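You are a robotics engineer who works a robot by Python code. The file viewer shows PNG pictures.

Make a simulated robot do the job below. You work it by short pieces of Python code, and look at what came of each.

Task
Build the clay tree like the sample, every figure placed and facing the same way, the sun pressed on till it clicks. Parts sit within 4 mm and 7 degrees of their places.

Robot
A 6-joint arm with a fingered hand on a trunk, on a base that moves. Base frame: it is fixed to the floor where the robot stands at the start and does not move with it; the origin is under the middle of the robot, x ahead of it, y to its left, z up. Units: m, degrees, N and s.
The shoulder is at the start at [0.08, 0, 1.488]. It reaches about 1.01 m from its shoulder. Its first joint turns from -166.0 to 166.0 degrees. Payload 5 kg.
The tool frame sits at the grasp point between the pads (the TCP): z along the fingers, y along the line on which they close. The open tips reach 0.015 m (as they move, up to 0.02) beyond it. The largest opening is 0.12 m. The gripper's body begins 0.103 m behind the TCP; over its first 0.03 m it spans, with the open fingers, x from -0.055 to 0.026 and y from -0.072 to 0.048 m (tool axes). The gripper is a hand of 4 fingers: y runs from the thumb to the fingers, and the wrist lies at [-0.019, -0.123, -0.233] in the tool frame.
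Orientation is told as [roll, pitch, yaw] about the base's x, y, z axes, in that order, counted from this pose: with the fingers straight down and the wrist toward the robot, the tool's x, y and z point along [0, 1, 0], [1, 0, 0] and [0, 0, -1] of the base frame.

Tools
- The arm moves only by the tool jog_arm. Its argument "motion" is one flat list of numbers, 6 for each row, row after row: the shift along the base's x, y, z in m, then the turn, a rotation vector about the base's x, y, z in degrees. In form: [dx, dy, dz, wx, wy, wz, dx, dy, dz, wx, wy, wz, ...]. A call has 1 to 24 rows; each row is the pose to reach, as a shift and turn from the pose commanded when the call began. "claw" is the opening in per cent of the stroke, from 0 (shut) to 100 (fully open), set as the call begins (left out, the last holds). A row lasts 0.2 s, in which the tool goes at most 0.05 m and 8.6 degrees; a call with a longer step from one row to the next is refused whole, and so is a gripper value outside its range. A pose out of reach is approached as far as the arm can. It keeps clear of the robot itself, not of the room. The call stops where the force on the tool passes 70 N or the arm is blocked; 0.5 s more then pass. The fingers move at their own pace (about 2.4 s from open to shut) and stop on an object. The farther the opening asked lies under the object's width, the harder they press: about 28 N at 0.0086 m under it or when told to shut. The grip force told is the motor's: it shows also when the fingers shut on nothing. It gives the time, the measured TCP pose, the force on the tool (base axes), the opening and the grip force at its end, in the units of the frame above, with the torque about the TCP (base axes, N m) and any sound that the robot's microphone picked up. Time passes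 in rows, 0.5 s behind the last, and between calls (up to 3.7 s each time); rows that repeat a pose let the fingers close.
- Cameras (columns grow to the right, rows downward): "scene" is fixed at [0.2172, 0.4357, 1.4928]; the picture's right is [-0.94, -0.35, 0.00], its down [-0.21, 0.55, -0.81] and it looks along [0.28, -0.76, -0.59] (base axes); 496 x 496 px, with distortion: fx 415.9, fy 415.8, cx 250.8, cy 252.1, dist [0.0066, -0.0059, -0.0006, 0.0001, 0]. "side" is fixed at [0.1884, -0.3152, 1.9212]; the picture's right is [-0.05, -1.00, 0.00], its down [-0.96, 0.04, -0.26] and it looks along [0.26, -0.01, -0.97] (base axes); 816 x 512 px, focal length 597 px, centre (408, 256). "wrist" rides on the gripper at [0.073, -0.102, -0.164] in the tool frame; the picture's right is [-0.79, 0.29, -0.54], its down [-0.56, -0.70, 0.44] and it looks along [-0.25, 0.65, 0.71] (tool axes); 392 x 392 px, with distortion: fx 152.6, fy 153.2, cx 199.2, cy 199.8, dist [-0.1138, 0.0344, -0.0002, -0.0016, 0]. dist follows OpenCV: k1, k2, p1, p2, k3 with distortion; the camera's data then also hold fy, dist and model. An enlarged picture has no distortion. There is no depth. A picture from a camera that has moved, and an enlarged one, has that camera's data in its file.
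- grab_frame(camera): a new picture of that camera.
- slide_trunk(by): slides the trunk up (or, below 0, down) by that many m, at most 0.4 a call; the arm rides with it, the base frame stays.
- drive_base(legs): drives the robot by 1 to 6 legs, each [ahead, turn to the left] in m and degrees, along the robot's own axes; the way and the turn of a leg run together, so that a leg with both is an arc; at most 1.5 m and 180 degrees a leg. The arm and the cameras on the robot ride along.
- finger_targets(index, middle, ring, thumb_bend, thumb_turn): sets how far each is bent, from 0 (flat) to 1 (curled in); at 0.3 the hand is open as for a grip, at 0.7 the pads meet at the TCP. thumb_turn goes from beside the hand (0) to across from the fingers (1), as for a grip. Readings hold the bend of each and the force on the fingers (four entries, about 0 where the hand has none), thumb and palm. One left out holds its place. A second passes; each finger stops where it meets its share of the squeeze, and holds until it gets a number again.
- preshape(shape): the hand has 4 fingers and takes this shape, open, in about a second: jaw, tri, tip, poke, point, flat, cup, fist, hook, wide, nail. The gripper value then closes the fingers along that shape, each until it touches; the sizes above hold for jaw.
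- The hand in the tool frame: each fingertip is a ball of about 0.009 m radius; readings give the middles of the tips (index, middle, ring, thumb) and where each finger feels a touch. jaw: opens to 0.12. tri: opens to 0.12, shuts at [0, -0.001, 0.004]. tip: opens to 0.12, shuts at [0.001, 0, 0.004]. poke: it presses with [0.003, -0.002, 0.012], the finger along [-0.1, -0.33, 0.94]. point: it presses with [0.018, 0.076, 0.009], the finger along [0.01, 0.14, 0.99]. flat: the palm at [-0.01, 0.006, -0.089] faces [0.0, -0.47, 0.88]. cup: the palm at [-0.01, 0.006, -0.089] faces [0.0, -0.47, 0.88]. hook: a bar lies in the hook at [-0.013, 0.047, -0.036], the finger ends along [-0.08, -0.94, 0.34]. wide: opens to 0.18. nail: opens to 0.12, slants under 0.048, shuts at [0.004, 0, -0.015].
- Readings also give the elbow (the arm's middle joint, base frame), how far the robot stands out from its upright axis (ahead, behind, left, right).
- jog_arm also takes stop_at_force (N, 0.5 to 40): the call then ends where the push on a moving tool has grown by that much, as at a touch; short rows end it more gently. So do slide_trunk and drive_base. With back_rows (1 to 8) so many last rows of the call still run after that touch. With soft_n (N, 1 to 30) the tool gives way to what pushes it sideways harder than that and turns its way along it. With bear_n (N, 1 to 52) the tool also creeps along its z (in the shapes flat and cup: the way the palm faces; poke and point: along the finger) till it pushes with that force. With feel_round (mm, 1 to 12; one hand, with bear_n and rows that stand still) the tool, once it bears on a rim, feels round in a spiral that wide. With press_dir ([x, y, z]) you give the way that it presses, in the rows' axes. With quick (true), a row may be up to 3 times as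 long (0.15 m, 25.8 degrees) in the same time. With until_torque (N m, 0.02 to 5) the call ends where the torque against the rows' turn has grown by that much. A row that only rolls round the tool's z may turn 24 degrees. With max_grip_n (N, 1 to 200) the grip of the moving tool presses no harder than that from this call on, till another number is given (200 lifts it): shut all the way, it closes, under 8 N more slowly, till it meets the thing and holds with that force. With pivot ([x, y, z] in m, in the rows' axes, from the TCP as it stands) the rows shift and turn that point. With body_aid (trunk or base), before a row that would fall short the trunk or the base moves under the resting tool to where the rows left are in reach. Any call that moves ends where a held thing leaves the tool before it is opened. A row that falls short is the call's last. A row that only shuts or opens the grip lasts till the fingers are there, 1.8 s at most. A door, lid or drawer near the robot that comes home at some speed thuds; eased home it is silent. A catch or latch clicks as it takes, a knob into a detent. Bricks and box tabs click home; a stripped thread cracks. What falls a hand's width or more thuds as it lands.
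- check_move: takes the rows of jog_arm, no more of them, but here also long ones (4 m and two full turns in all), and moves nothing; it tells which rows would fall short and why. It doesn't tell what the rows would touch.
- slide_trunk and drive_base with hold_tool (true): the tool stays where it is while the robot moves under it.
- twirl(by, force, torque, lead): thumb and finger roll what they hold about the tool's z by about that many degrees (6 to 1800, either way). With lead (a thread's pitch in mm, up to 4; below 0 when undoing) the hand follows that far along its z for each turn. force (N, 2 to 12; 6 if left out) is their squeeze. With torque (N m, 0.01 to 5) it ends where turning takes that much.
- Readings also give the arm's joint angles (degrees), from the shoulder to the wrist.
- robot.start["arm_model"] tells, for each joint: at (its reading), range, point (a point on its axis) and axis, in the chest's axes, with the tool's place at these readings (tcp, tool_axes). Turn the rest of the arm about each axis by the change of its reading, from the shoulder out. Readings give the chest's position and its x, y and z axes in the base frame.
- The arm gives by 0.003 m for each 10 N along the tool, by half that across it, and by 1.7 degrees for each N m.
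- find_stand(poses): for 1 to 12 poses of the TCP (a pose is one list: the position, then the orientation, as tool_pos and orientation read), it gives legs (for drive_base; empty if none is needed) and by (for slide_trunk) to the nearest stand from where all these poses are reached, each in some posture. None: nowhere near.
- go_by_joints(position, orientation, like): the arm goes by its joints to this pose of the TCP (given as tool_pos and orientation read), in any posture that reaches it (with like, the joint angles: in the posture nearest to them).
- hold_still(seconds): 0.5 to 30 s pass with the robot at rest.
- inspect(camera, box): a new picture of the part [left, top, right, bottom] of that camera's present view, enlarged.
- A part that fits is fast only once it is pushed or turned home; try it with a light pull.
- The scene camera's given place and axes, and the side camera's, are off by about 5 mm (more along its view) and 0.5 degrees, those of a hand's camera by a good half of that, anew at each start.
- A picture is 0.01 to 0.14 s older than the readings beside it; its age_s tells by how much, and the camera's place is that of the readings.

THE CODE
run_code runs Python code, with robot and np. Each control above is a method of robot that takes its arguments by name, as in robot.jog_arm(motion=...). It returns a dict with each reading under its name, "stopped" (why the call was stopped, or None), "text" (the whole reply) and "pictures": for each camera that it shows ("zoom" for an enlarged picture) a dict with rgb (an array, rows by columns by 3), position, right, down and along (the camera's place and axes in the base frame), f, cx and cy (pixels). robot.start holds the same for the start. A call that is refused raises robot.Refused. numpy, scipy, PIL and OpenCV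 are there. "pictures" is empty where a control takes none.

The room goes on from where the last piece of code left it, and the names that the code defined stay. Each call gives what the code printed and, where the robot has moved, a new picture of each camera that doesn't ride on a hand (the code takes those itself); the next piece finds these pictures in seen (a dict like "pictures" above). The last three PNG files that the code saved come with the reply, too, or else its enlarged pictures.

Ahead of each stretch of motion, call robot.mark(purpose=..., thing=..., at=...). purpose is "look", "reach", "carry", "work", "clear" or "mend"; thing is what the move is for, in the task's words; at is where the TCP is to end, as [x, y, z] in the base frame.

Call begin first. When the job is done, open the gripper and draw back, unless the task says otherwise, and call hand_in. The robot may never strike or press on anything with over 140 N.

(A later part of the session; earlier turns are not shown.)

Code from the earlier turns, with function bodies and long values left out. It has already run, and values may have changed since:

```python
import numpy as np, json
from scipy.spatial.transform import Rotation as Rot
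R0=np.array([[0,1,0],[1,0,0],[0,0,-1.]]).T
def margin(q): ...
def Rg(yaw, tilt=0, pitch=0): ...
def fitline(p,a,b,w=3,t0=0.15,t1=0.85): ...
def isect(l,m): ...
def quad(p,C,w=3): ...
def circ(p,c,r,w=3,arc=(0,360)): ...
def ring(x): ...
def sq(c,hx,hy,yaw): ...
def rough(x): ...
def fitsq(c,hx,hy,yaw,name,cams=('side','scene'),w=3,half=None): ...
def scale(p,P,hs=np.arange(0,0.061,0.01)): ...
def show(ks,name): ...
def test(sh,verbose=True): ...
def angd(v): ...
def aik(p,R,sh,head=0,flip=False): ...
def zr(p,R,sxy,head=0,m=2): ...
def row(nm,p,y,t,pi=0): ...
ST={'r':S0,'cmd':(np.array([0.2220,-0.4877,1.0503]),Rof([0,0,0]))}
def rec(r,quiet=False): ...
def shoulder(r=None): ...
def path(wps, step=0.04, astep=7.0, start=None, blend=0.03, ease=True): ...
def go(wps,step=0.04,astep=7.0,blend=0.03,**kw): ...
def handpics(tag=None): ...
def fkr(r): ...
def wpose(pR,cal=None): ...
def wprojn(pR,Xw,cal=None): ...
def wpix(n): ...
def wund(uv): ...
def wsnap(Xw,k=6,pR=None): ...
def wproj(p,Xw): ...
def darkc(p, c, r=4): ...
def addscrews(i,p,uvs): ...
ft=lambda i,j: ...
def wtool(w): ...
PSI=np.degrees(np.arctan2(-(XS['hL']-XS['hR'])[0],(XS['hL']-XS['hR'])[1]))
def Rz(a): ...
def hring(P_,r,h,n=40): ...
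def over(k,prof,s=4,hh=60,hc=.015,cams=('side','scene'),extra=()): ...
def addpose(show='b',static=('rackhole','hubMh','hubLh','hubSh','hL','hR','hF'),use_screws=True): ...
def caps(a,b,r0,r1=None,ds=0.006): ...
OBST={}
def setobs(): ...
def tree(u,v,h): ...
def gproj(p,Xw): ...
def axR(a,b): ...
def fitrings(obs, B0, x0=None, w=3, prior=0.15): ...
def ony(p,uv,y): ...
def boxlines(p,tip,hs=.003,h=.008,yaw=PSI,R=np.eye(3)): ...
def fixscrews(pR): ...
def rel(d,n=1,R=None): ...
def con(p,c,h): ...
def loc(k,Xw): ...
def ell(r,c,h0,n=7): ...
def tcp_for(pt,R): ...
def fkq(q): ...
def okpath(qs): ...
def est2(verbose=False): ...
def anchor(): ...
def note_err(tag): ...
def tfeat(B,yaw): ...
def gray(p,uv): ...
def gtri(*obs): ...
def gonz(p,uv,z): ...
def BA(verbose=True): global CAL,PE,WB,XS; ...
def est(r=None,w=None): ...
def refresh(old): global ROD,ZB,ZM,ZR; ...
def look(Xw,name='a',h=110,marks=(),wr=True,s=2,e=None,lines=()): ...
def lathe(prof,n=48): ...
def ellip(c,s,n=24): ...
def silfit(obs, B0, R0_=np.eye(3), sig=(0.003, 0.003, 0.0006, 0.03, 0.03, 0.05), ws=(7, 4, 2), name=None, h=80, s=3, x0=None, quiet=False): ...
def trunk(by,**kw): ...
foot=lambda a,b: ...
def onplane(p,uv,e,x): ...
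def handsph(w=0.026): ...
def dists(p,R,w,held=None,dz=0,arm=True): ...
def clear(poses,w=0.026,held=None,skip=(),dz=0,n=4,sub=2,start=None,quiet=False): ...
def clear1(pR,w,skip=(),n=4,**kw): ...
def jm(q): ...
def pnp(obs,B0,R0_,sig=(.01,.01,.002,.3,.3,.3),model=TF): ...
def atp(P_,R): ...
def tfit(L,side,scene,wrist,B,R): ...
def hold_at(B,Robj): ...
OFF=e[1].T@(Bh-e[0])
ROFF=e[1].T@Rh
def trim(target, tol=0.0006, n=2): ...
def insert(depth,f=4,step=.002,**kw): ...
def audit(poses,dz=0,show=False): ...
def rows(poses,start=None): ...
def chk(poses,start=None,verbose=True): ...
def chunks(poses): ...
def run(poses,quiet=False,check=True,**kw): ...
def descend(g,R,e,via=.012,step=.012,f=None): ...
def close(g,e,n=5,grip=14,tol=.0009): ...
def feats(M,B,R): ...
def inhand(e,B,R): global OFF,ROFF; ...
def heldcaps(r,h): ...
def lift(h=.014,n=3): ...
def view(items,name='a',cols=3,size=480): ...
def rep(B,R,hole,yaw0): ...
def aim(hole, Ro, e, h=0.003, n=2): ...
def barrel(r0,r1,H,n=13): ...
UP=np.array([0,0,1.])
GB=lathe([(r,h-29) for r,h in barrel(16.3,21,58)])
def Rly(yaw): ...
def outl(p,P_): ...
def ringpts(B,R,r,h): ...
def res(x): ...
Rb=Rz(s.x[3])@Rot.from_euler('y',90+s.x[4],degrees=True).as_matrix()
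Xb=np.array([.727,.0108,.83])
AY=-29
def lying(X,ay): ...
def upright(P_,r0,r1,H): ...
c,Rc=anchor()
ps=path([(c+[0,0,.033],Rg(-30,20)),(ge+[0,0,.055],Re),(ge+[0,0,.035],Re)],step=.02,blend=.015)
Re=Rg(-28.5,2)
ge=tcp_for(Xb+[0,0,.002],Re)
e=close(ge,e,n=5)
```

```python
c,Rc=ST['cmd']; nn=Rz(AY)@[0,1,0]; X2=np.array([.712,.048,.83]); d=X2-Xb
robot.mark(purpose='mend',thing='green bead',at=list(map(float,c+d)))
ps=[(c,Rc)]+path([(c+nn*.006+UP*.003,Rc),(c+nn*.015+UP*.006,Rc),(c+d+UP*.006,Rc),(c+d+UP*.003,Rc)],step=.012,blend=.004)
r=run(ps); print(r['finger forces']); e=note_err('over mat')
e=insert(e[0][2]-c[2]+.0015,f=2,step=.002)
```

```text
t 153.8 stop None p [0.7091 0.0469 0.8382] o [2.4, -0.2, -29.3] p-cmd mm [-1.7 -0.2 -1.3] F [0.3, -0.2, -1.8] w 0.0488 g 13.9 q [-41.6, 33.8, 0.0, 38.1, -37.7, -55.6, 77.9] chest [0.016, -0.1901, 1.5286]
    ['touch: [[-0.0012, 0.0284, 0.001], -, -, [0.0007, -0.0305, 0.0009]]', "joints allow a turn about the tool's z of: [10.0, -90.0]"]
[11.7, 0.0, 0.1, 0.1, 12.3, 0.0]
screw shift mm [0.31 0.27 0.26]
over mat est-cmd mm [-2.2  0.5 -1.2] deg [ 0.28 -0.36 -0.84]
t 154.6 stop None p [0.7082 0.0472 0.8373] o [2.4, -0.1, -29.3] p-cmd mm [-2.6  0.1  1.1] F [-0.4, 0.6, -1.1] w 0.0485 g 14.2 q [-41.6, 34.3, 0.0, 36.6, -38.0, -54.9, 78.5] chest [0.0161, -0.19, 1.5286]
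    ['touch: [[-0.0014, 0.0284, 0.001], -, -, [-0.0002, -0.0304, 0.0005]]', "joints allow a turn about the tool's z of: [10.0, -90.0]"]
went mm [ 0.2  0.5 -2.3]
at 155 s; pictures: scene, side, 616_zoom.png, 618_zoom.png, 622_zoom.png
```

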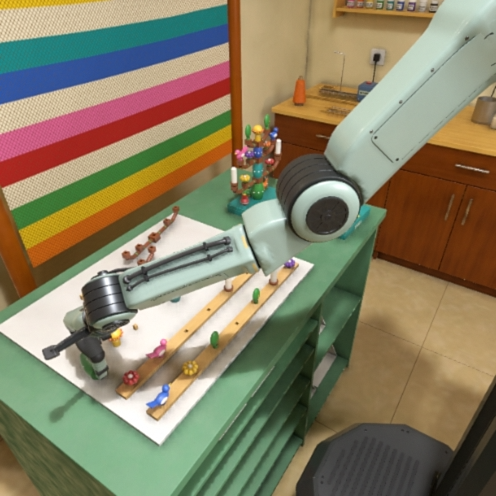

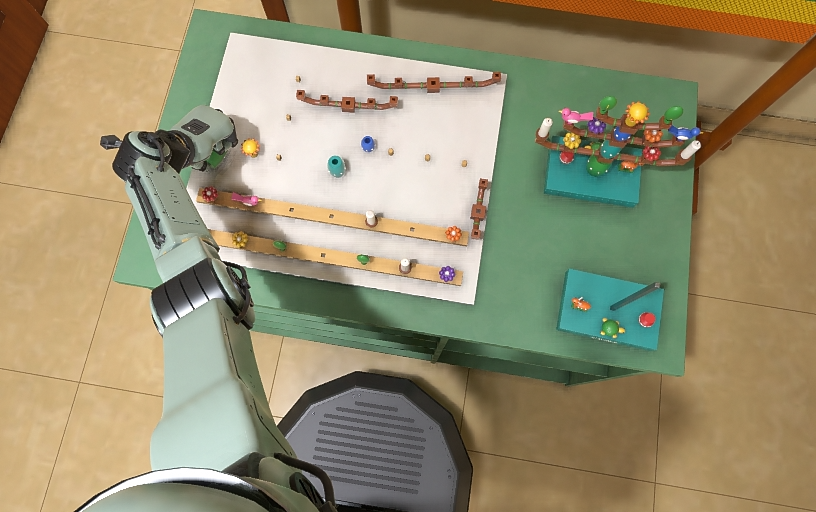

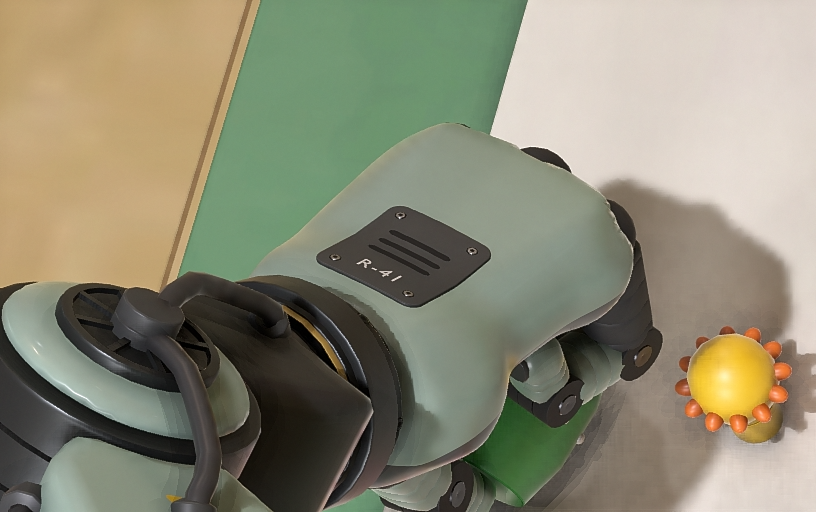

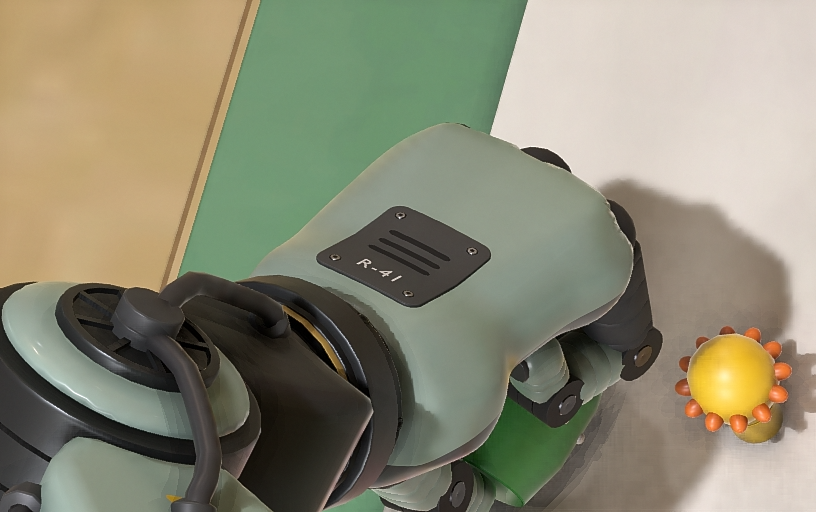

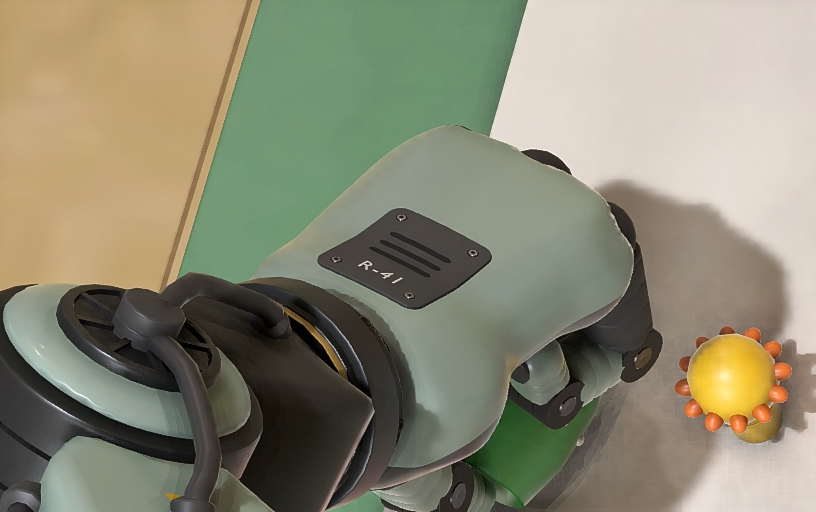

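```python
B0=e[0]+e[1]@[0,-.0005,.003]
Lk=look(B0,'a',140,e=e,s=2,lines=[ringpts(B0,Rb,17,-29),ringpts(B0,Rb,17,29)])
B,R=silfit([(Lk['scene'],GB,[(110,250)]),(Lk['wrist'],GB,[(150,250)]),(Lk['side'],GB,[(0,120)])],B0,Rly(-29),sig=(.003,.003,.003,.03,.03,.05),name='b',h=130,s=2)
print(B,R[:,2])
```

```text
shift mm [ 0.3   1.04 -3.45] rot [ 0.  -1.3 -0.5] res [-0.2, -0.2, -0.5]
[0.7088 0.0496 0.8296] [ 0.8703 -0.4922  0.0199]
at 155 s; pictures: a.png, b.png
```

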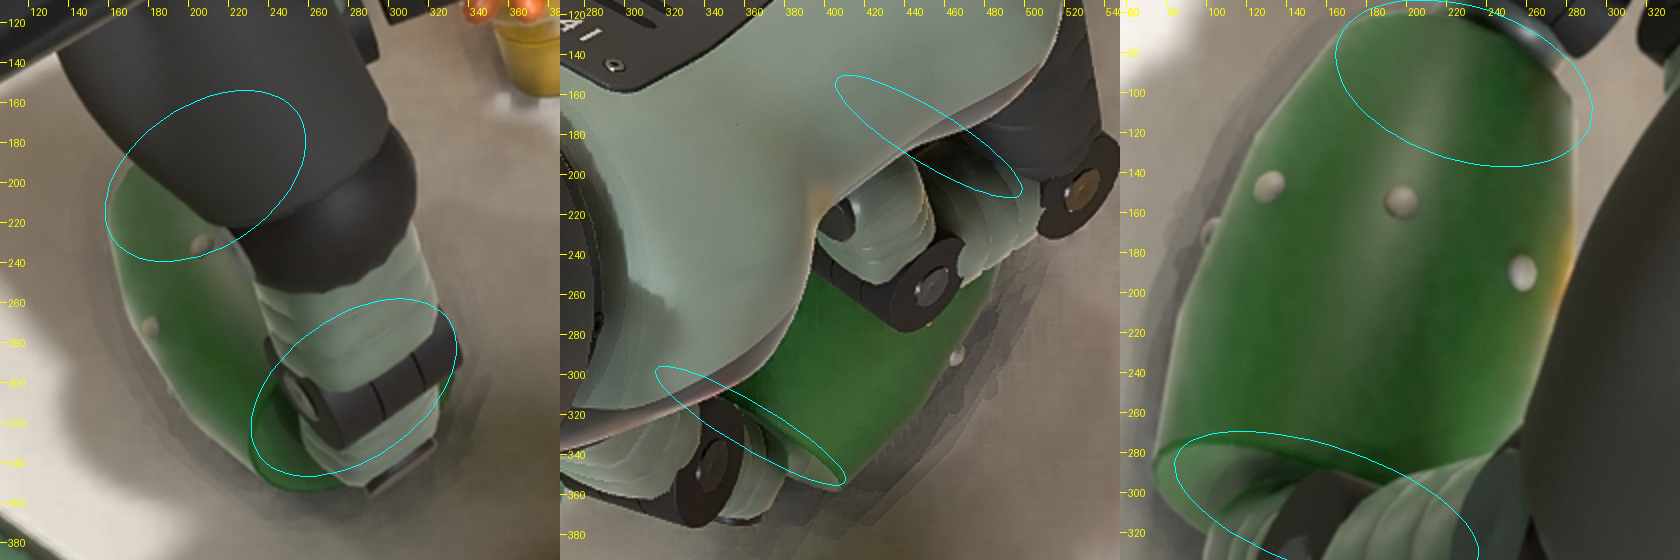

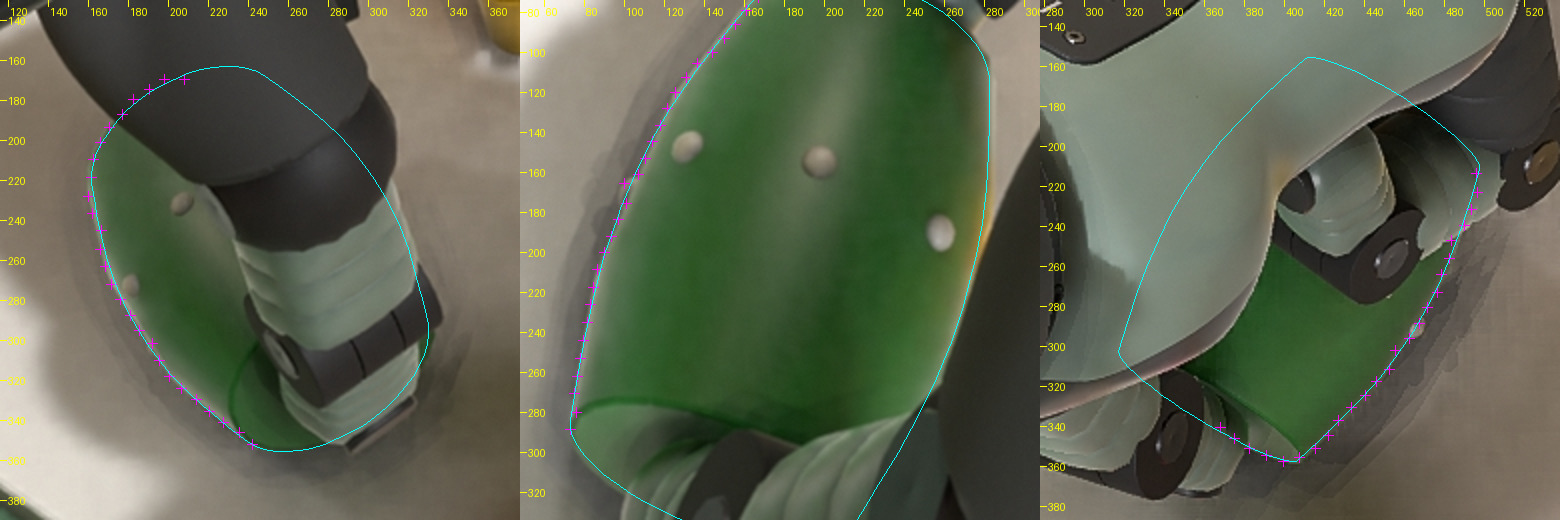

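```python
r=run(rel([0,0,-.001],1),stop_at_force=2,check=False)
c,Rc=ST['cmd']
r=run([(c,Rc)]+path([(c+[0,0,.04],Rc)],step=.015,ease=False),claw=62); e=est2()
B0=np.array([.7088,.0496,.8298])
Lk=look(B0,'a',140,e=e,s=2,lines=[ringpts(B0,Rb,17,-29),ringpts(B0,Rb,17,29)])
```

```text
t 155.1 stop None p [0.711  0.0471 0.8352] o [2.4, -0.1, -29.3] p-cmd mm [ 0.2 -0.  -0. ] F [0.2, 0.0, -0.9] w 0.0486 g 13.6 q [-41.5, 34.4, 0.0, 36.4, -38.1, -54.7, 78.5] chest [0.0161, -0.19, 1.5286]
    ['touch: [[-0.0011, 0.0278, 0.0008], -, -, [0.0, -0.0303, 0.0003]]', "joints allow a turn about the tool's z of: [10.0, -90.0]"]
t 157.4 stop None p [0.7074 0.0471 0.8772] o [2.5, -0.1, -29.3] p-cmd mm [-3.4 -0.   2. ] F [0.1, 0.0, -0.7] w 0.076 g 0.0 q [-41.6, 30.6, 0.0, 50.4, -34.4, -62.9, 71.6] chest [0.0156, -0.1902, 1.5286]
    ["joints allow a turn about the tool's z of: [20.0, -100.0]"]
at 157 s; pictures: scene, side, a.png
```

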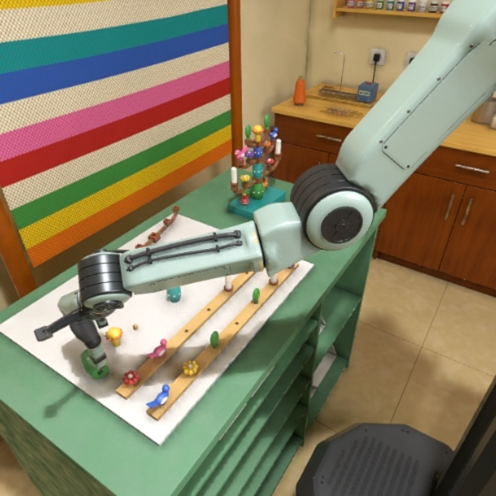

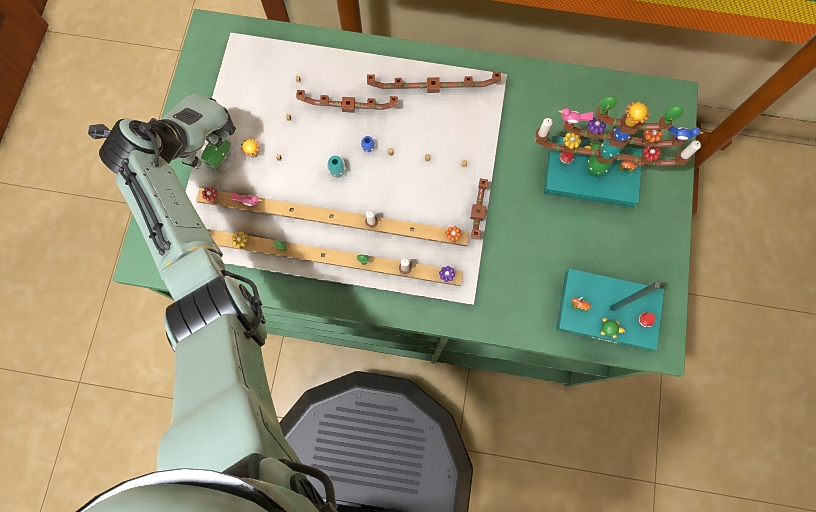

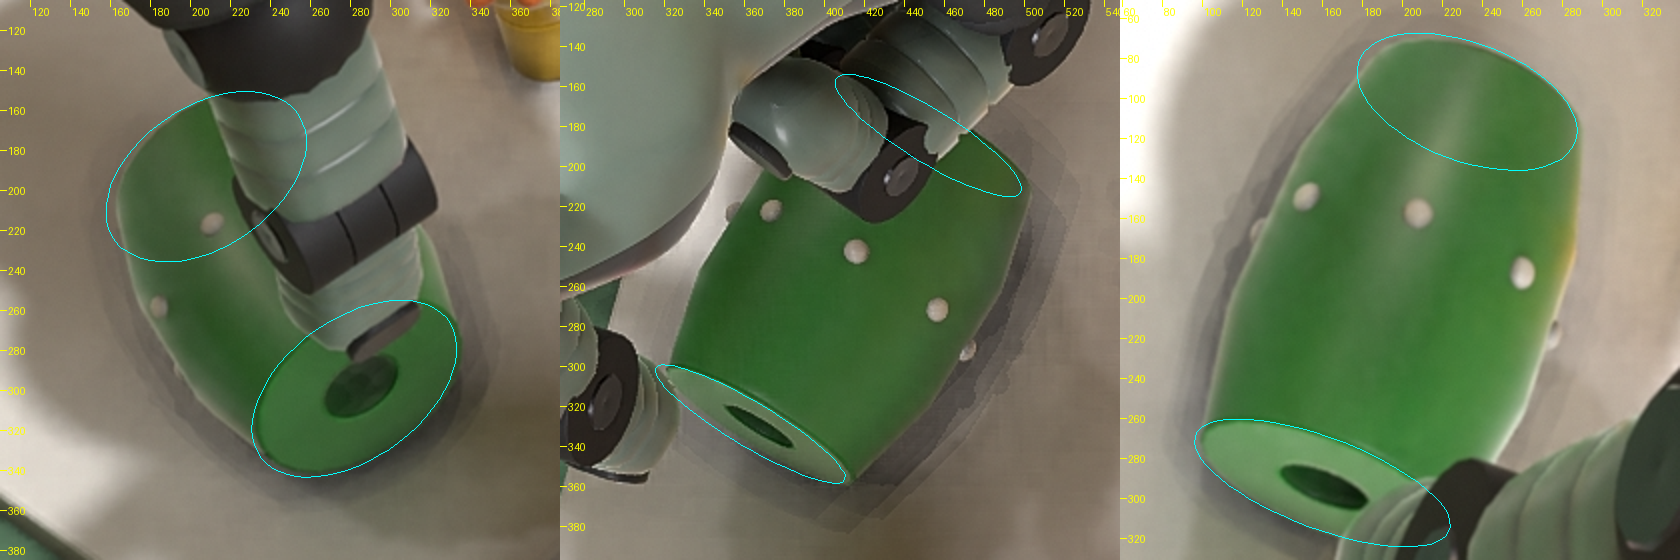

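```python
B,R=silfit([(Lk['scene'],GB,[(100,230)]),(Lk['wrist'],GB,[(150,380)]),(Lk['side'],GB,[(0,200)])],B0,Rly(-29),sig=(.003,.003,.0007,.03,.03,.05),name='b',h=130,s=2)
Xb=B; ax=R[:,2]; AY=np.degrees(np.arctan2(ax[1],ax[0])); print(B,ax,AY)
OBST['green']=lying(Xb,AY)
for uv in((416.5,242),(457,271),(373,222)):
    o,d=gray(Lk['side'],np.array(uv)); t=np.linspace(1.0,1.4,8000); P_=o+t[:,None]*d; L_=(P_-Xb)@Rz(AY); i=np.argmax(np.hypot(L_[:,1],L_[:,2])<.0215); print('dot',L_[i]*1e3,np.degrees(np.arctan2(L_[i,1],L_[i,2])))
psi=AY+90; Ra=Rg(psi,-53); ga=tcp_for(Xb+Rz(psi)@[0,.006,0]+[0,0,.0],Ra)
c,Rc=anchor(); Rc=ST['cmd'][1]
ps=path([(c+[0,0,.015],Rg(-15,-2)),(ga+[0,0,.065],Rg(35,-30)),(ga+[0,0,.05],Ra),(ga+[0,0,.035],Ra)],step=.02,blend=.01)
clear(ps,.076); clear(path([(ga,Ra)],start=ps[-1],step=.01),.06,start=ps[-1],n=6); audit(ps+[(ga,Ra)],show=True)
```

```text
shift mm [ 0.01 -1.28 -1.16] rot [-0.8 -0.1 -0.6] res [-0.3, -0.5, -0.5]
[0.7088 0.0483 0.8286] [ 0.8692 -0.4943  0.0093] -29.62492126037779
dot [ 0.4571 -8.301  19.7923] -22.753407703579352
dot [  0.6035 -19.7672   8.4469] -66.86200757897424
dot [-0.0354  8.1008 19.9018] 22.148308170818794
clearance [('itip-green', 25, 0), ('ttip-sun', 25, 16), ('ttip-green', 26, 0), ('index-green', 39, 16)]
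clearance [('ttip-green', 9, 4), ('curl-green', 9, 4), ('itip-green', 9, 4), ('itip-mat', 10, 4), ('ttip-mat', 11, 4), ('thumb-red', 13, 4)]
rows 18 margin 30.3 at 15 qmin [-43.  14.  50. -65. -63. -17.] qmax [-41.  30.  66. -29. -17.  66.] maxstep 20.0
[[-41.  30.  52. -33. -63.  66.]
 [-41.  29.  56. -31. -62.  57.]
 [-41.  28.  58. -30. -61.  49.]
 [-41.  27.  58. -31. -60.  44.]
 [-41.  27.  59. -32. -58.  37.]
 [-42.  26.  60. -32. -56.  31.]
 [-42.  25.  61. -32. -55.  25.]
 [-42.  24.  62. -31. -53.  18.]
 [-42.  23.  63. -31. -51.  11.]
 [-42.  22.  64. -30. -50.   3.]
 [-42.  21.  65. -29. -47.  -3.]
 [-43.  20.  66. -31. -43.  -7.]
 [-43.  18.  66. -34. -38. -10.]
 [-43.  16.  66. -36. -33. -13.]
 [-43.  15.  65. -39. -28. -16.]
 [-42.  14.  63. -43. -23. -17.]
 [-42.  15.  61. -46. -21. -13.]
 [-42.  18.  50. -65. -17.   7.]]
at 157 s; pictures: b.png
```

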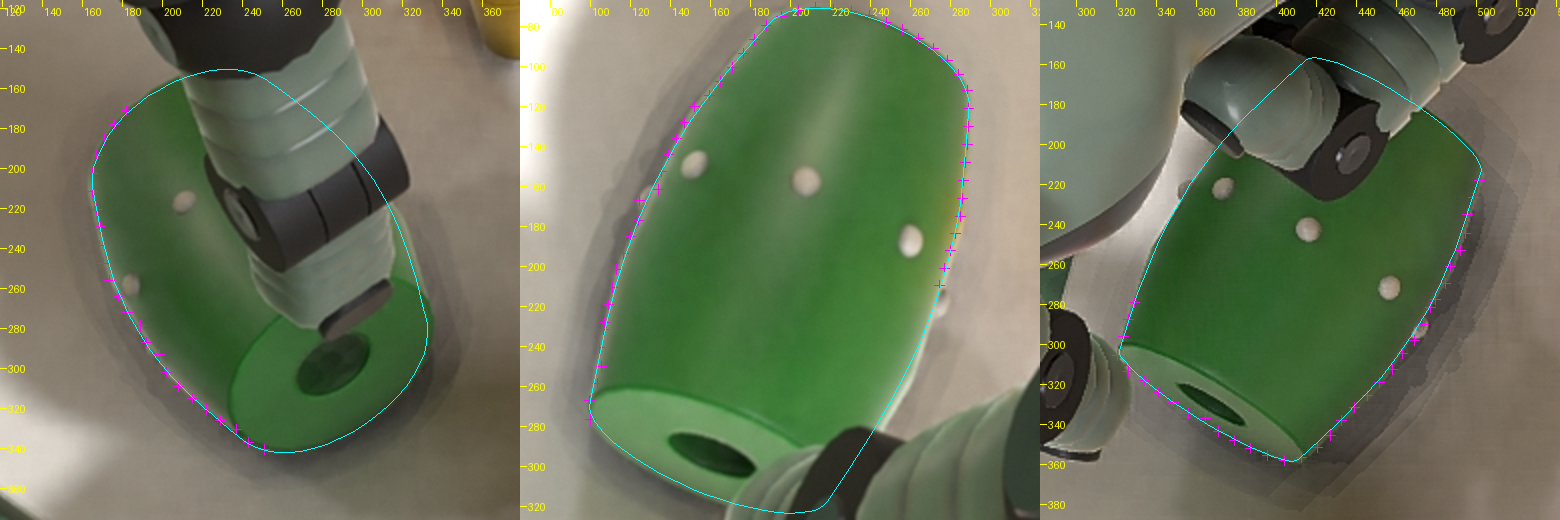

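```python
Xb[2]=.829; ga=tcp_for(Xb+Rz(psi)@[0,.006,0],Ra)
robot.mark(purpose='mend',thing='green bead',at=list(map(float,ga)))
run(ps,claw=52); e=note_err('above lying 2')
Rb=Rly(AY)
Lk=look(Xb,'a',140,e=e,s=2,lines=[ringpts(Xb,Rb,16.5,-29),ringpts(Xb,Rb,16.5,29)],marks=[e[0]+e[1]@np.array(ST['r']['fingertips'][i]) for i in(0,3)])
```

```text
t 161.1 stop None p [0.7016 0.0527 0.8649] o [-52.4, -0.4, 60.2] p-cmd mm [ 0.4 -0.9 -1.7] F [0.2, -0.1, -0.2] w 0.062 g 0.1 q [-42.2, 15.1, 0.0, 60.0, -45.8, -21.0, -12.6] chest [0.0162, -0.19, 1.5286]
    ["joints allow a turn about the tool's z of: [0.0, 0.0]"]
screw shift mm [-0.11  0.25  0.06]
above lying 2 est-cmd mm [ 1.4  0.1 -1.5] deg [ 0.64  0.28 -0.17]
at 161 s; pictures: scene, side, a.png
```

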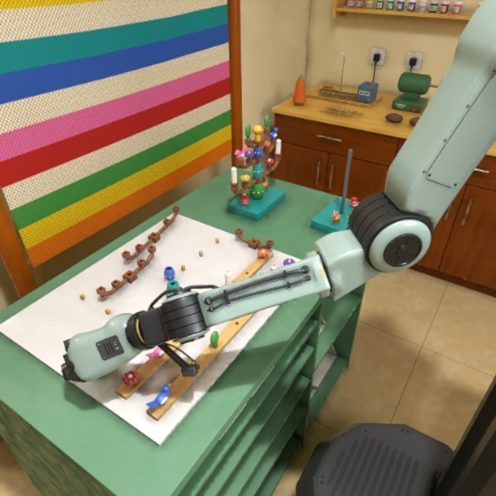

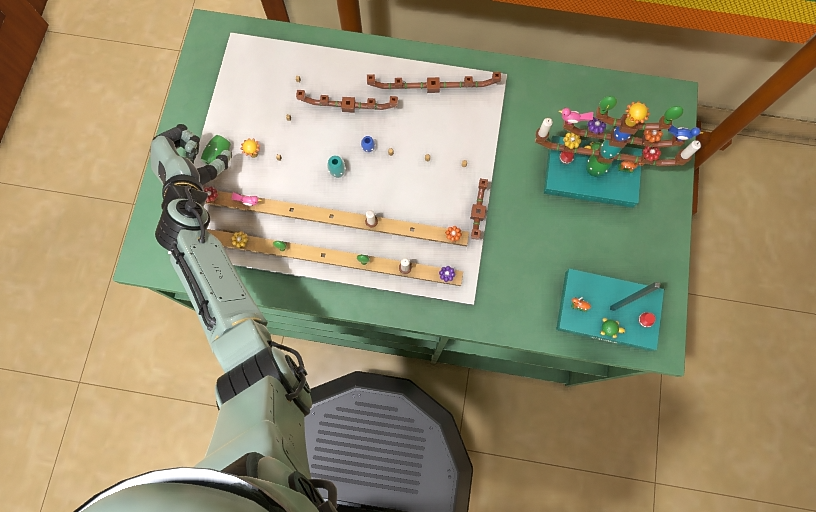

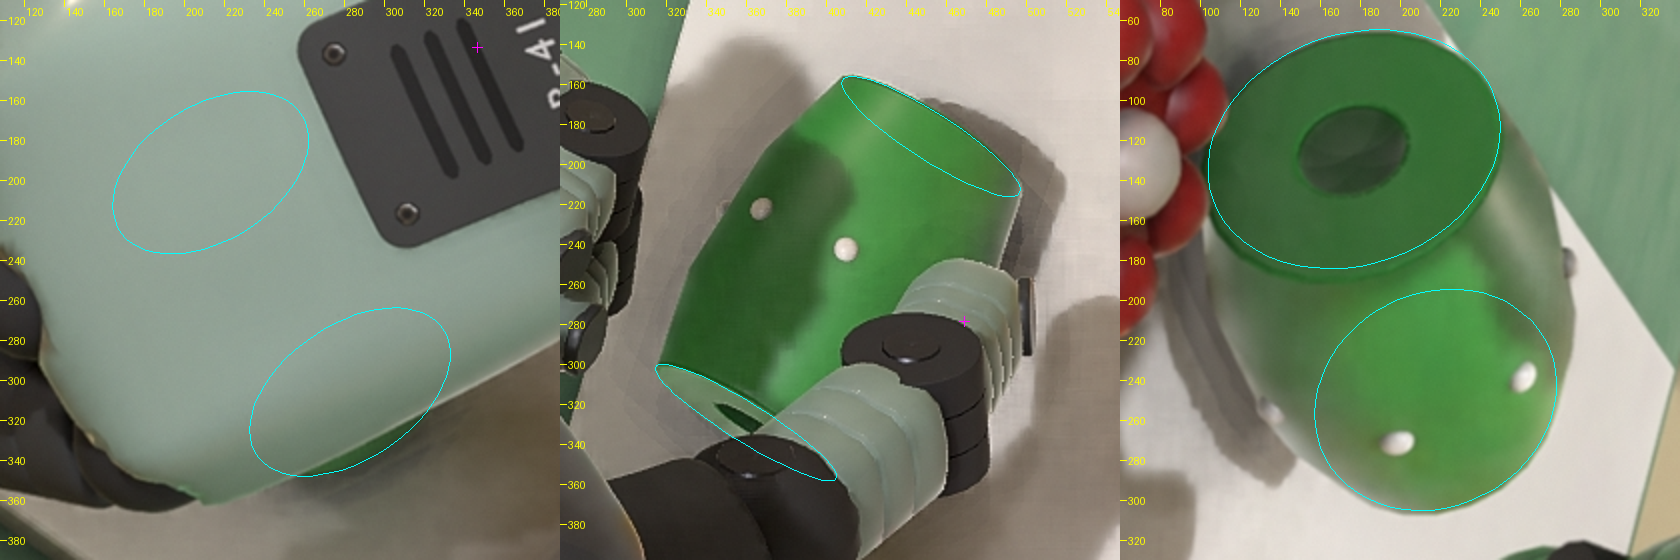

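```python
print(clear([(ga,Ra)],.062,sub=1,start=(ga,Ra),quiet=True,n=12))
e=descend(ga,Ra,e,via=.012,step=.008,f=4); e=close(ga,e,n=6)
Lk=look(Xb,'a',140,e=e,s=2,lines=[ringpts(Xb,Rb,16.5,-29),ringpts(Xb,Rb,16.5,29)])
```

```text
[(('curl', 'green'), (np.float64(0.009060980137228211), 0)), (('ttip', 'green'), (np.float64(0.009548538973327369), 0)), (('itip', 'green'), (np.float64(0.009878632148431026), 0)), (('itip', 'mat'), (np.float64(0.010457411060135547), 0)), (('ttip', 'mat'), (np.float64(0.011059451349887218), 0)), (('thumb', 'red'), (np.float64(0.013065836915518568), 0)), (('index', 'green'), (np.float64(0.017923048096547007), 0)), (('itip', 'table'), (np.float64(0.01929886593278876), 0)), (('ttip', 'table'), (np.float64(0.01990090622254043), 0)), (('ttip', 'sun'), (np.float64(0.02037586151032578), 0)), (('index', 'mat'), (np.float64(0.02041053742031349), 0)), (('thumb', 'mat'), (np.float64(0.02180028937080832), 0))]
screw shift mm [0.07 0.42 0.2 ]
at grasp est-cmd mm [1.5 0.6 0.8] deg [ 0.66  0.24 -0.27]
t 164.6 stop None p [0.7006 0.0515 0.8324] o [-52.4, -0.4, 60.3] p-cmd mm [ 0.7 -1.5  1.2] F [0.0, 0.9, 0.5] w 0.0323 g 13.8 q [-42.2, 17.7, 0.0, 49.9, -63.6, -16.6, 6.3] chest [0.0159, -0.1901, 1.5286]
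    ['mean force: [-0.15, 0.01, -0.11]', 'touch: [[0.0012, 0.0193, 0.0049], -, -, [0.0002, -0.0205, 0.0035]]', "joints allow a turn about the tool's z of: [0.0, 0.0]"]
[0.0008, 0.0248, 0.0045] [0.0004, -0.0284, 0.0039] [8.9, 0.0, 0.0, 0.1, 8.5, 0.1]
at 165 s; pictures: scene, side, a.png
```

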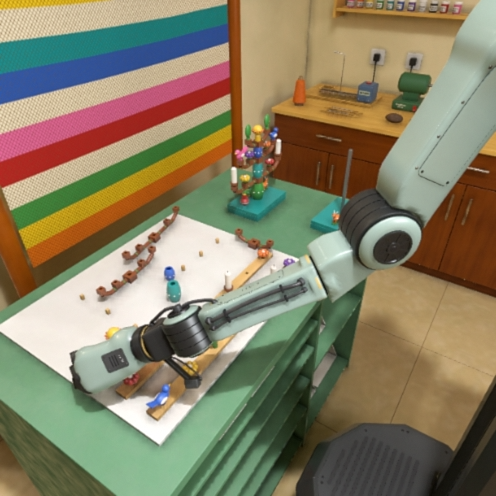

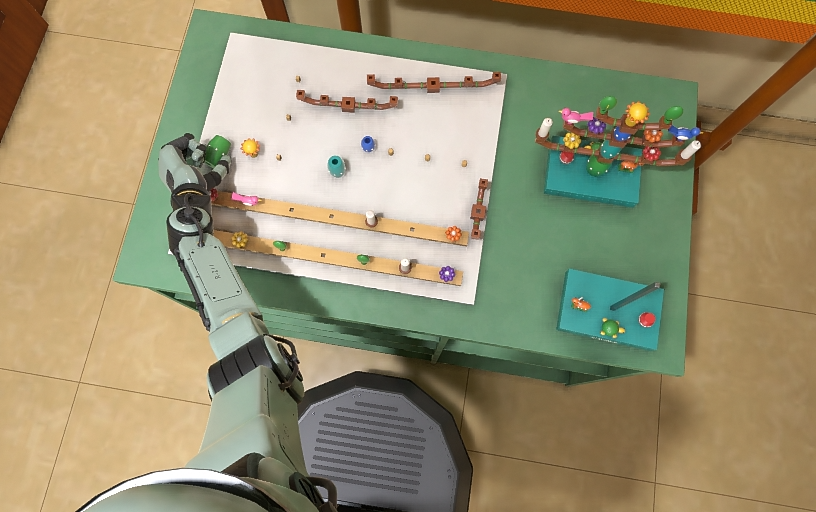

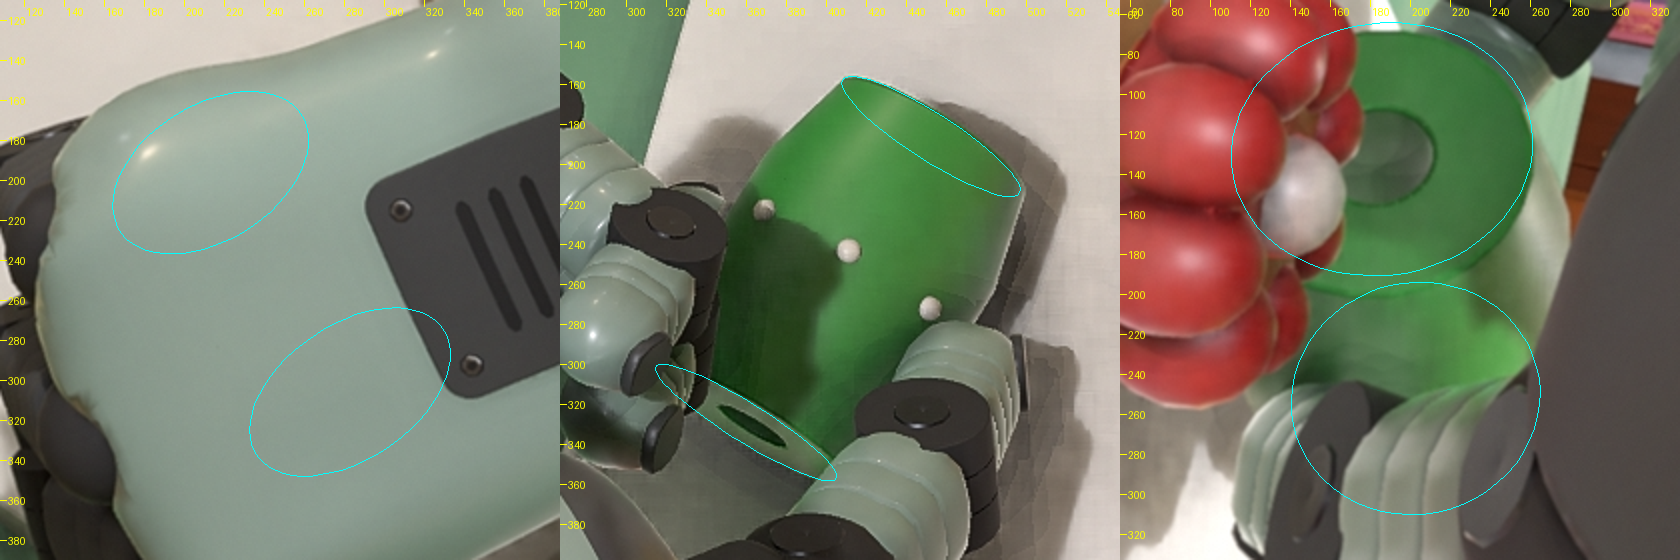

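```python
ax=Rz(AY)@[1,0,0]; xo=Rz(psi)@[1,0,0]; Ro=np.c_[xo,np.cross(-ax,xo),-ax]
inhand(e,Xb+ax*.029,Ro); del OBST['green']
robot.mark(purpose='carry',thing='green bead',at=list(map(float,tree(0,0,.04))))
lift(.018,3)
RT=np.array([.3612,-.7016,1.0393]); YG=PSI-22.5
tg=hold_at(RT+[0,0,.018],Rz(YG)); print(tg[0],Rot.from_matrix(tg[1]@R0.T).as_euler('xyz',degrees=True))
c,Rc=ST['cmd']
held=np.array([[*(OFF+ROFF@[0,0,h]),.023] for h in(.012,.029,.046)])
ps=path([(c+[0,0,.045],Rg(58,-45)),(np.array([.66,-.08,.99]),Rg(35,-10)),(np.array([.53,-.42,1.11]),Rg(-15,25)),(tg[0]+[.03,.04,.022],tg[1]),tg],step=.04,blend=.03)
clear(ps,.04,held=held,n=6); audit(ps,show=True)
```

```text
grip 13.9 0.0319 [13.6, 0.1, 0.1, 0.1, 13.6, 0.0]
[ 0.3592 -0.7038  1.0953] [ 37.6239   0.1278 -38.0568]
clearance [('held-rod', 5, 26), ('held-mat', 24, 0), ('held-sun', 26, 0), ('ttip-sun', 28, 0), ('held-table', 33, 0), ('thumb-red', 37, 0)]
rows 27 margin 14.1 at 21 qmin [ -42.    6.   63.  -37. -101.  -34.] qmax [ 71.  27. 118.  51. -24.  -7.] maxstep 16.0
[[ -42.   15.   63.  -37.  -24.  -20.]
 [ -40.   14.   72.  -21.  -33.  -32.]
 [ -37.   13.   79.  -14.  -41.  -34.]
 [ -34.   12.   84.   -8.  -48.  -34.]
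 [ -31.   11.   89.   -3.  -54.  -34.]
 [ -27.   11.   93.    1.  -61.  -33.]
 [ -24.   12.   96.    5.  -68.  -31.]
 [ -20.   12.   99.    9.  -74.  -29.]
 [ -15.   10.  103.   11.  -76.  -27.]
 [ -10.    8.  107.   14.  -78.  -25.]
 [  -4.    7.  111.   17.  -81.  -23.]
 [   1.    6.  113.   21.  -84.  -21.]
 [   7.    6.  115.   24.  -86.  -19.]
 [  13.    6.  117.   27.  -89.  -17.]
 [  19.    7.  118.   30.  -92.  -15.]
 [  25.    8.  118.   33.  -95.  -12.]
 [  30.   10.  117.   35.  -98.   -9.]
 [  36.   11.  116.   38. -100.   -7.]
 [  41.   12.  115.   40. -100.   -7.]
 [  46.   13.  113.   43. -101.   -8.]
 [  51.   14.  110.   45. -101.   -9.]
 [  56.   16.  107.   47. -101.   -9.]
 [  60.   18.  103.   48. -101.  -10.]
 [  64.   20.   99.   49. -100.  -10.]
 [  67.   23.   94.   50.  -99.  -11.]
 [  70.   26.   88.   51.  -99.  -15.]
 [  71.   27.   84.   51.  -98.  -18.]]
at 166 s; pictures: scene, side
```

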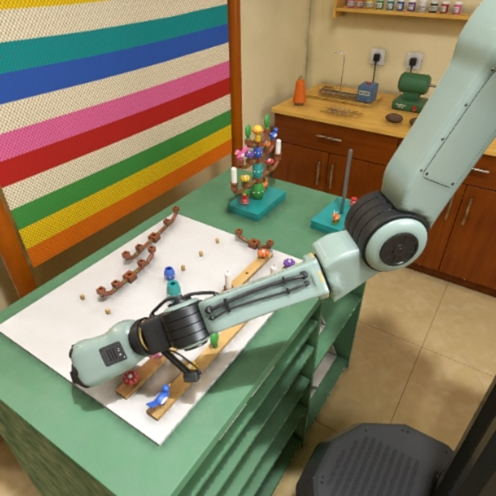

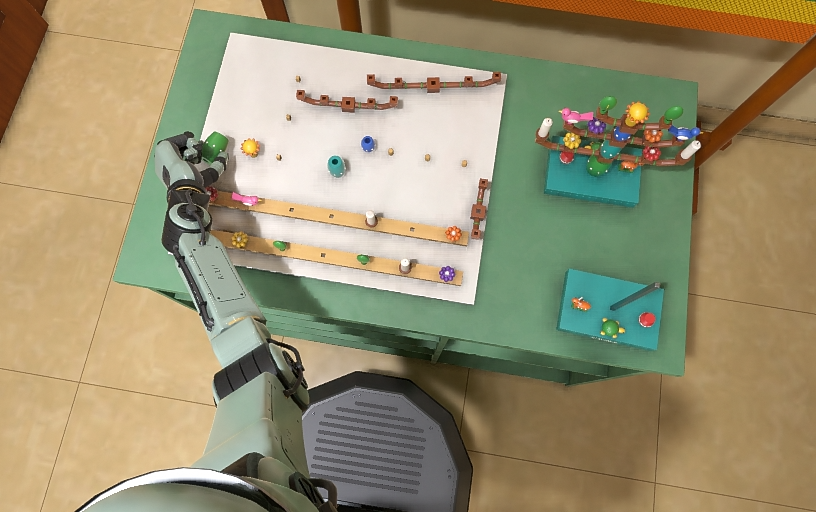

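```python
ps=path([(c+[0,0,.045],Rg(58,-45)),(np.array([.66,-.08,.99]),Rg(35,-10)),(np.array([.53,-.42,1.12]),Rg(-15,25)),(tg[0]+[.02,.03,.028],tg[1])],step=.04,blend=.03,ease=False)
ps+=path([(tg[0]+[0,0,.012],tg[1]),tg],start=ps[-1],step=.016,blend=.01,ease=False)
run(ps); e=note_err('over rod')
B0=e[0]+e[1]@OFF; Ro=e[1]@ROFF
GU=lathe(barrel(16.3,21,58))
Lk=look(B0+[0,0,.02],'a',140,e=e,s=2,lines=[ringpts(B0,Ro,16.3,0),ringpts(B0,Ro,16.3,58)],marks=[RT])
```

```text
t 172.7 stop None p [ 0.3571 -0.704   1.0964] o [38.1, 0.2, -38.7] p-cmd mm [-2.1 -0.2  1.1] F [0.3, -1.3, -0.8] w 0.0319 g 14.1 q [71.6, 26.9, 0.0, 83.6, 51.1, -98.2, -17.4] chest [0.017, -0.1909, 1.5301]
    ['touch: [[0.0011, 0.0189, 0.0043], -, -, [-0.0003, -0.0204, 0.0028]]', "joints allow a turn about the tool's z of: [70.0, -70.0]"]
screw shift mm [ 0.83 -0.07  0.16]
over rod est-cmd mm [-0.3 -0.7  0.4] deg [ 0.46 -0.18 -0.57]
at 173 s; pictures: scene, side, a.png
```

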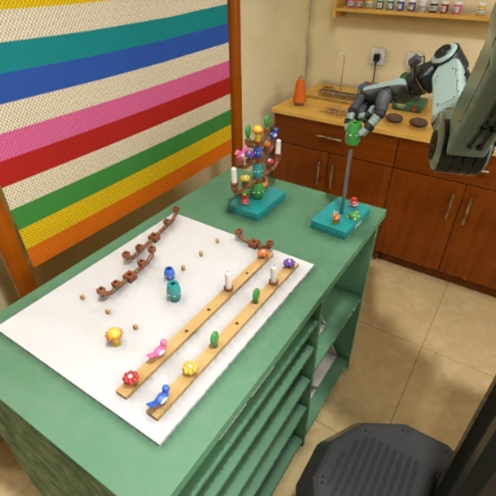

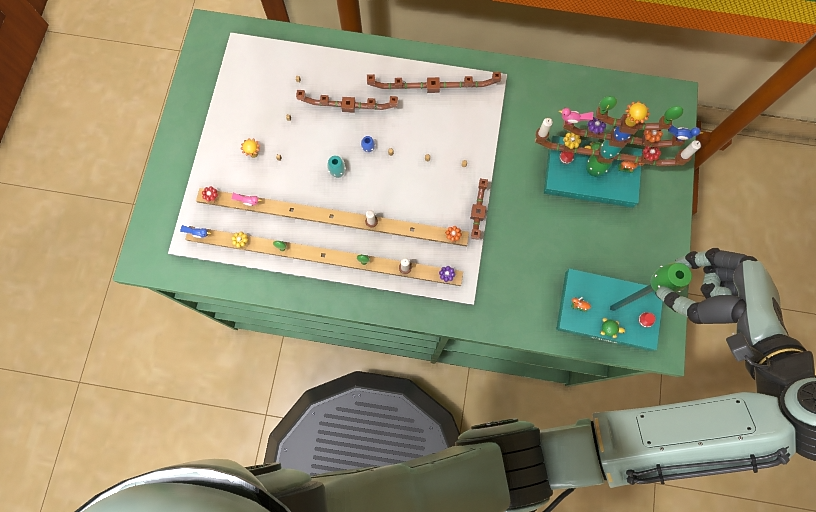

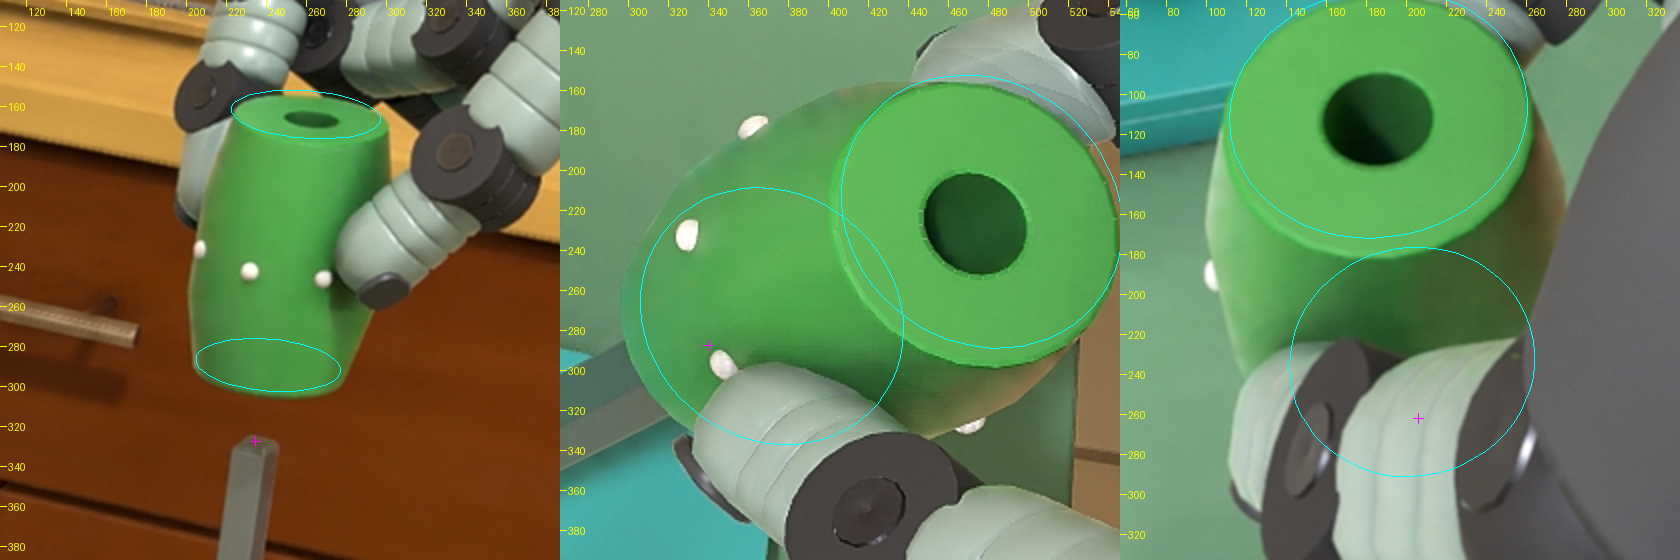

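```python
GU=lathe([(16.3,0),(17,.8),(19.7,14.5),(21,29),(19.7,43.5),(17,57.2),(16.3,58)]); HO=hring(np.zeros(3),6.2,58,60)
obs=[(Lk['scene'],GU,[(30,150),(165,185),(-80,-5)]),(Lk['scene'],HO,[(0,360)]),(Lk['side'],GU,[(130,255)]),(Lk['side'],HO,[(0,360)]),(Lk['wrist'],HO,[(0,360)]),(Lk['wrist'],GU,[(160,200)])]
B,R=silfit(obs,B0,Ro,sig=(.003,.003,.003,.05,.05,.001),ws=(8,5,3,2),name='b',h=140,s=2)
print('bottom-rod mm',((B-RT)*1e3).round(1),'axis',np.degrees(R[:2,2]).round(1))
print('hole circles',circ(Lk['side'],(474,226),26),circ(Lk['wrist'],(186,111),25))
```

```text
shift mm [-0.37  2.24 -0.68] rot [ 1.6 -0.8 -0. ] res [-0.8, 0.3, -0.1, 0.5, 0.7, -1.7]
bottom-rod mm [-0.6  1.9 17.8] axis [-1. -2.]
hole circles [473.5938 226.5553  25.5817] [185.4548 112.1404  24.9636]
at 173 s; pictures: b.png
```

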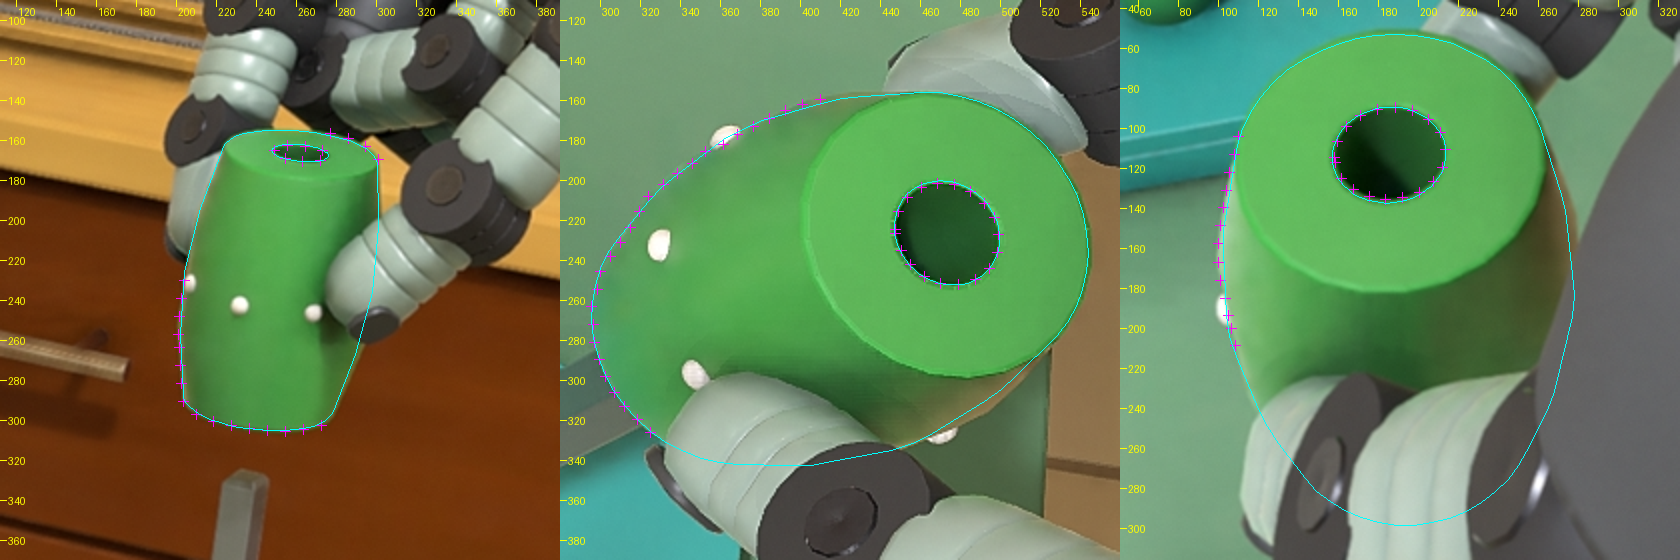

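```python
def dotpts(r,h): return [(r*np.cos(a),r*np.sin(a),h) for a in np.radians(22.5+45*np.arange(8))]
def match(p,uv,B,R,pts): return min(pts,key=lambda q:np.linalg.norm(gproj(p,B+R@np.array(q)*1e-3)-uv)+ (0 if (R@np.array([q[0],q[1],0]))@(gray(p,np.array(uv,float))[1])<8 else 50))
def brightc(p,c,r=7):
    a=p['rgb'].astype(float).min(2); c=np.array(c,float)
    for _ in range(4):
        yy,xx=np.mgrid[int(c[1])-r-1:int(c[1])+r+2,int(c[0])-r-1:int(c[0])+r+2]; m=np.hypot(xx+.5-c[0],yy+.5-c[1])<=r; v=a[yy,xx]
        lo=np.percentile(v[m],15); w_=np.clip((v-lo)/(0.5*(v[m].max()-lo)),0,1)*m; w_[w_<.4]=0; c=np.array([(w_*(xx+.5)).sum(),(w_*(yy+.5)).sum()])/w_.sum()
    return c
DP=dotpts(21.2,29); ob=[]
for p,uv,r in((Lk['side'],(329,232),12),(Lk['side'],(347,297),9),(Lk['scene'],(231,242),7),(Lk['scene'],(268,246),7),(Lk['scene'],(206,231),6)):
    u=brightc(p,uv,r); ob.append((p,match(p,u,B,R,DP),u)); print(u,np.round(ob[-1][1],1))
ob+=[(Lk['side'],(0,0,58),np.array([473.6,226.55]))]*2+[(Lk['wrist'],(0,0,58),np.array([185.45,112.1])),(Lk['scene'],(0,0,58),darkc(Lk['scene'],(262,166),16))]
B2,R2=pnp(ob,B,R); print('bottom-rod mm',((B2-RT)*1e3).round(1),'axis',np.degrees(R2[:2,2]).round(1),'yaw',np.degrees(np.arctan2(R2[1,0],R2[0,0])))
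```

```text
[329.6962 232.498 ] [-8.1 19.6 29. ]
[347.9253 298.1614] [-19.6   8.1  29. ]
[232.1202 242.3218] [-8.1 19.6 29. ]
[268.5893 246.2616] [-19.6   8.1  29. ]
[207.1339 231.4086] [ 8.1 19.6 29. ]
res [ 0.2  0.2  0.  -0.1 -0.3 -0.4  0.2 -0.7  0.  -0.4  0.1  0.2  0.1  0.2 -0.4  0.4 -7.9 12.4]
bottom-rod mm [-0.9  1.8 18.2] axis [-0.8 -1.8] yaw -37.57579308682667
at 173 s; pictures: none, as the robot has not moved
```

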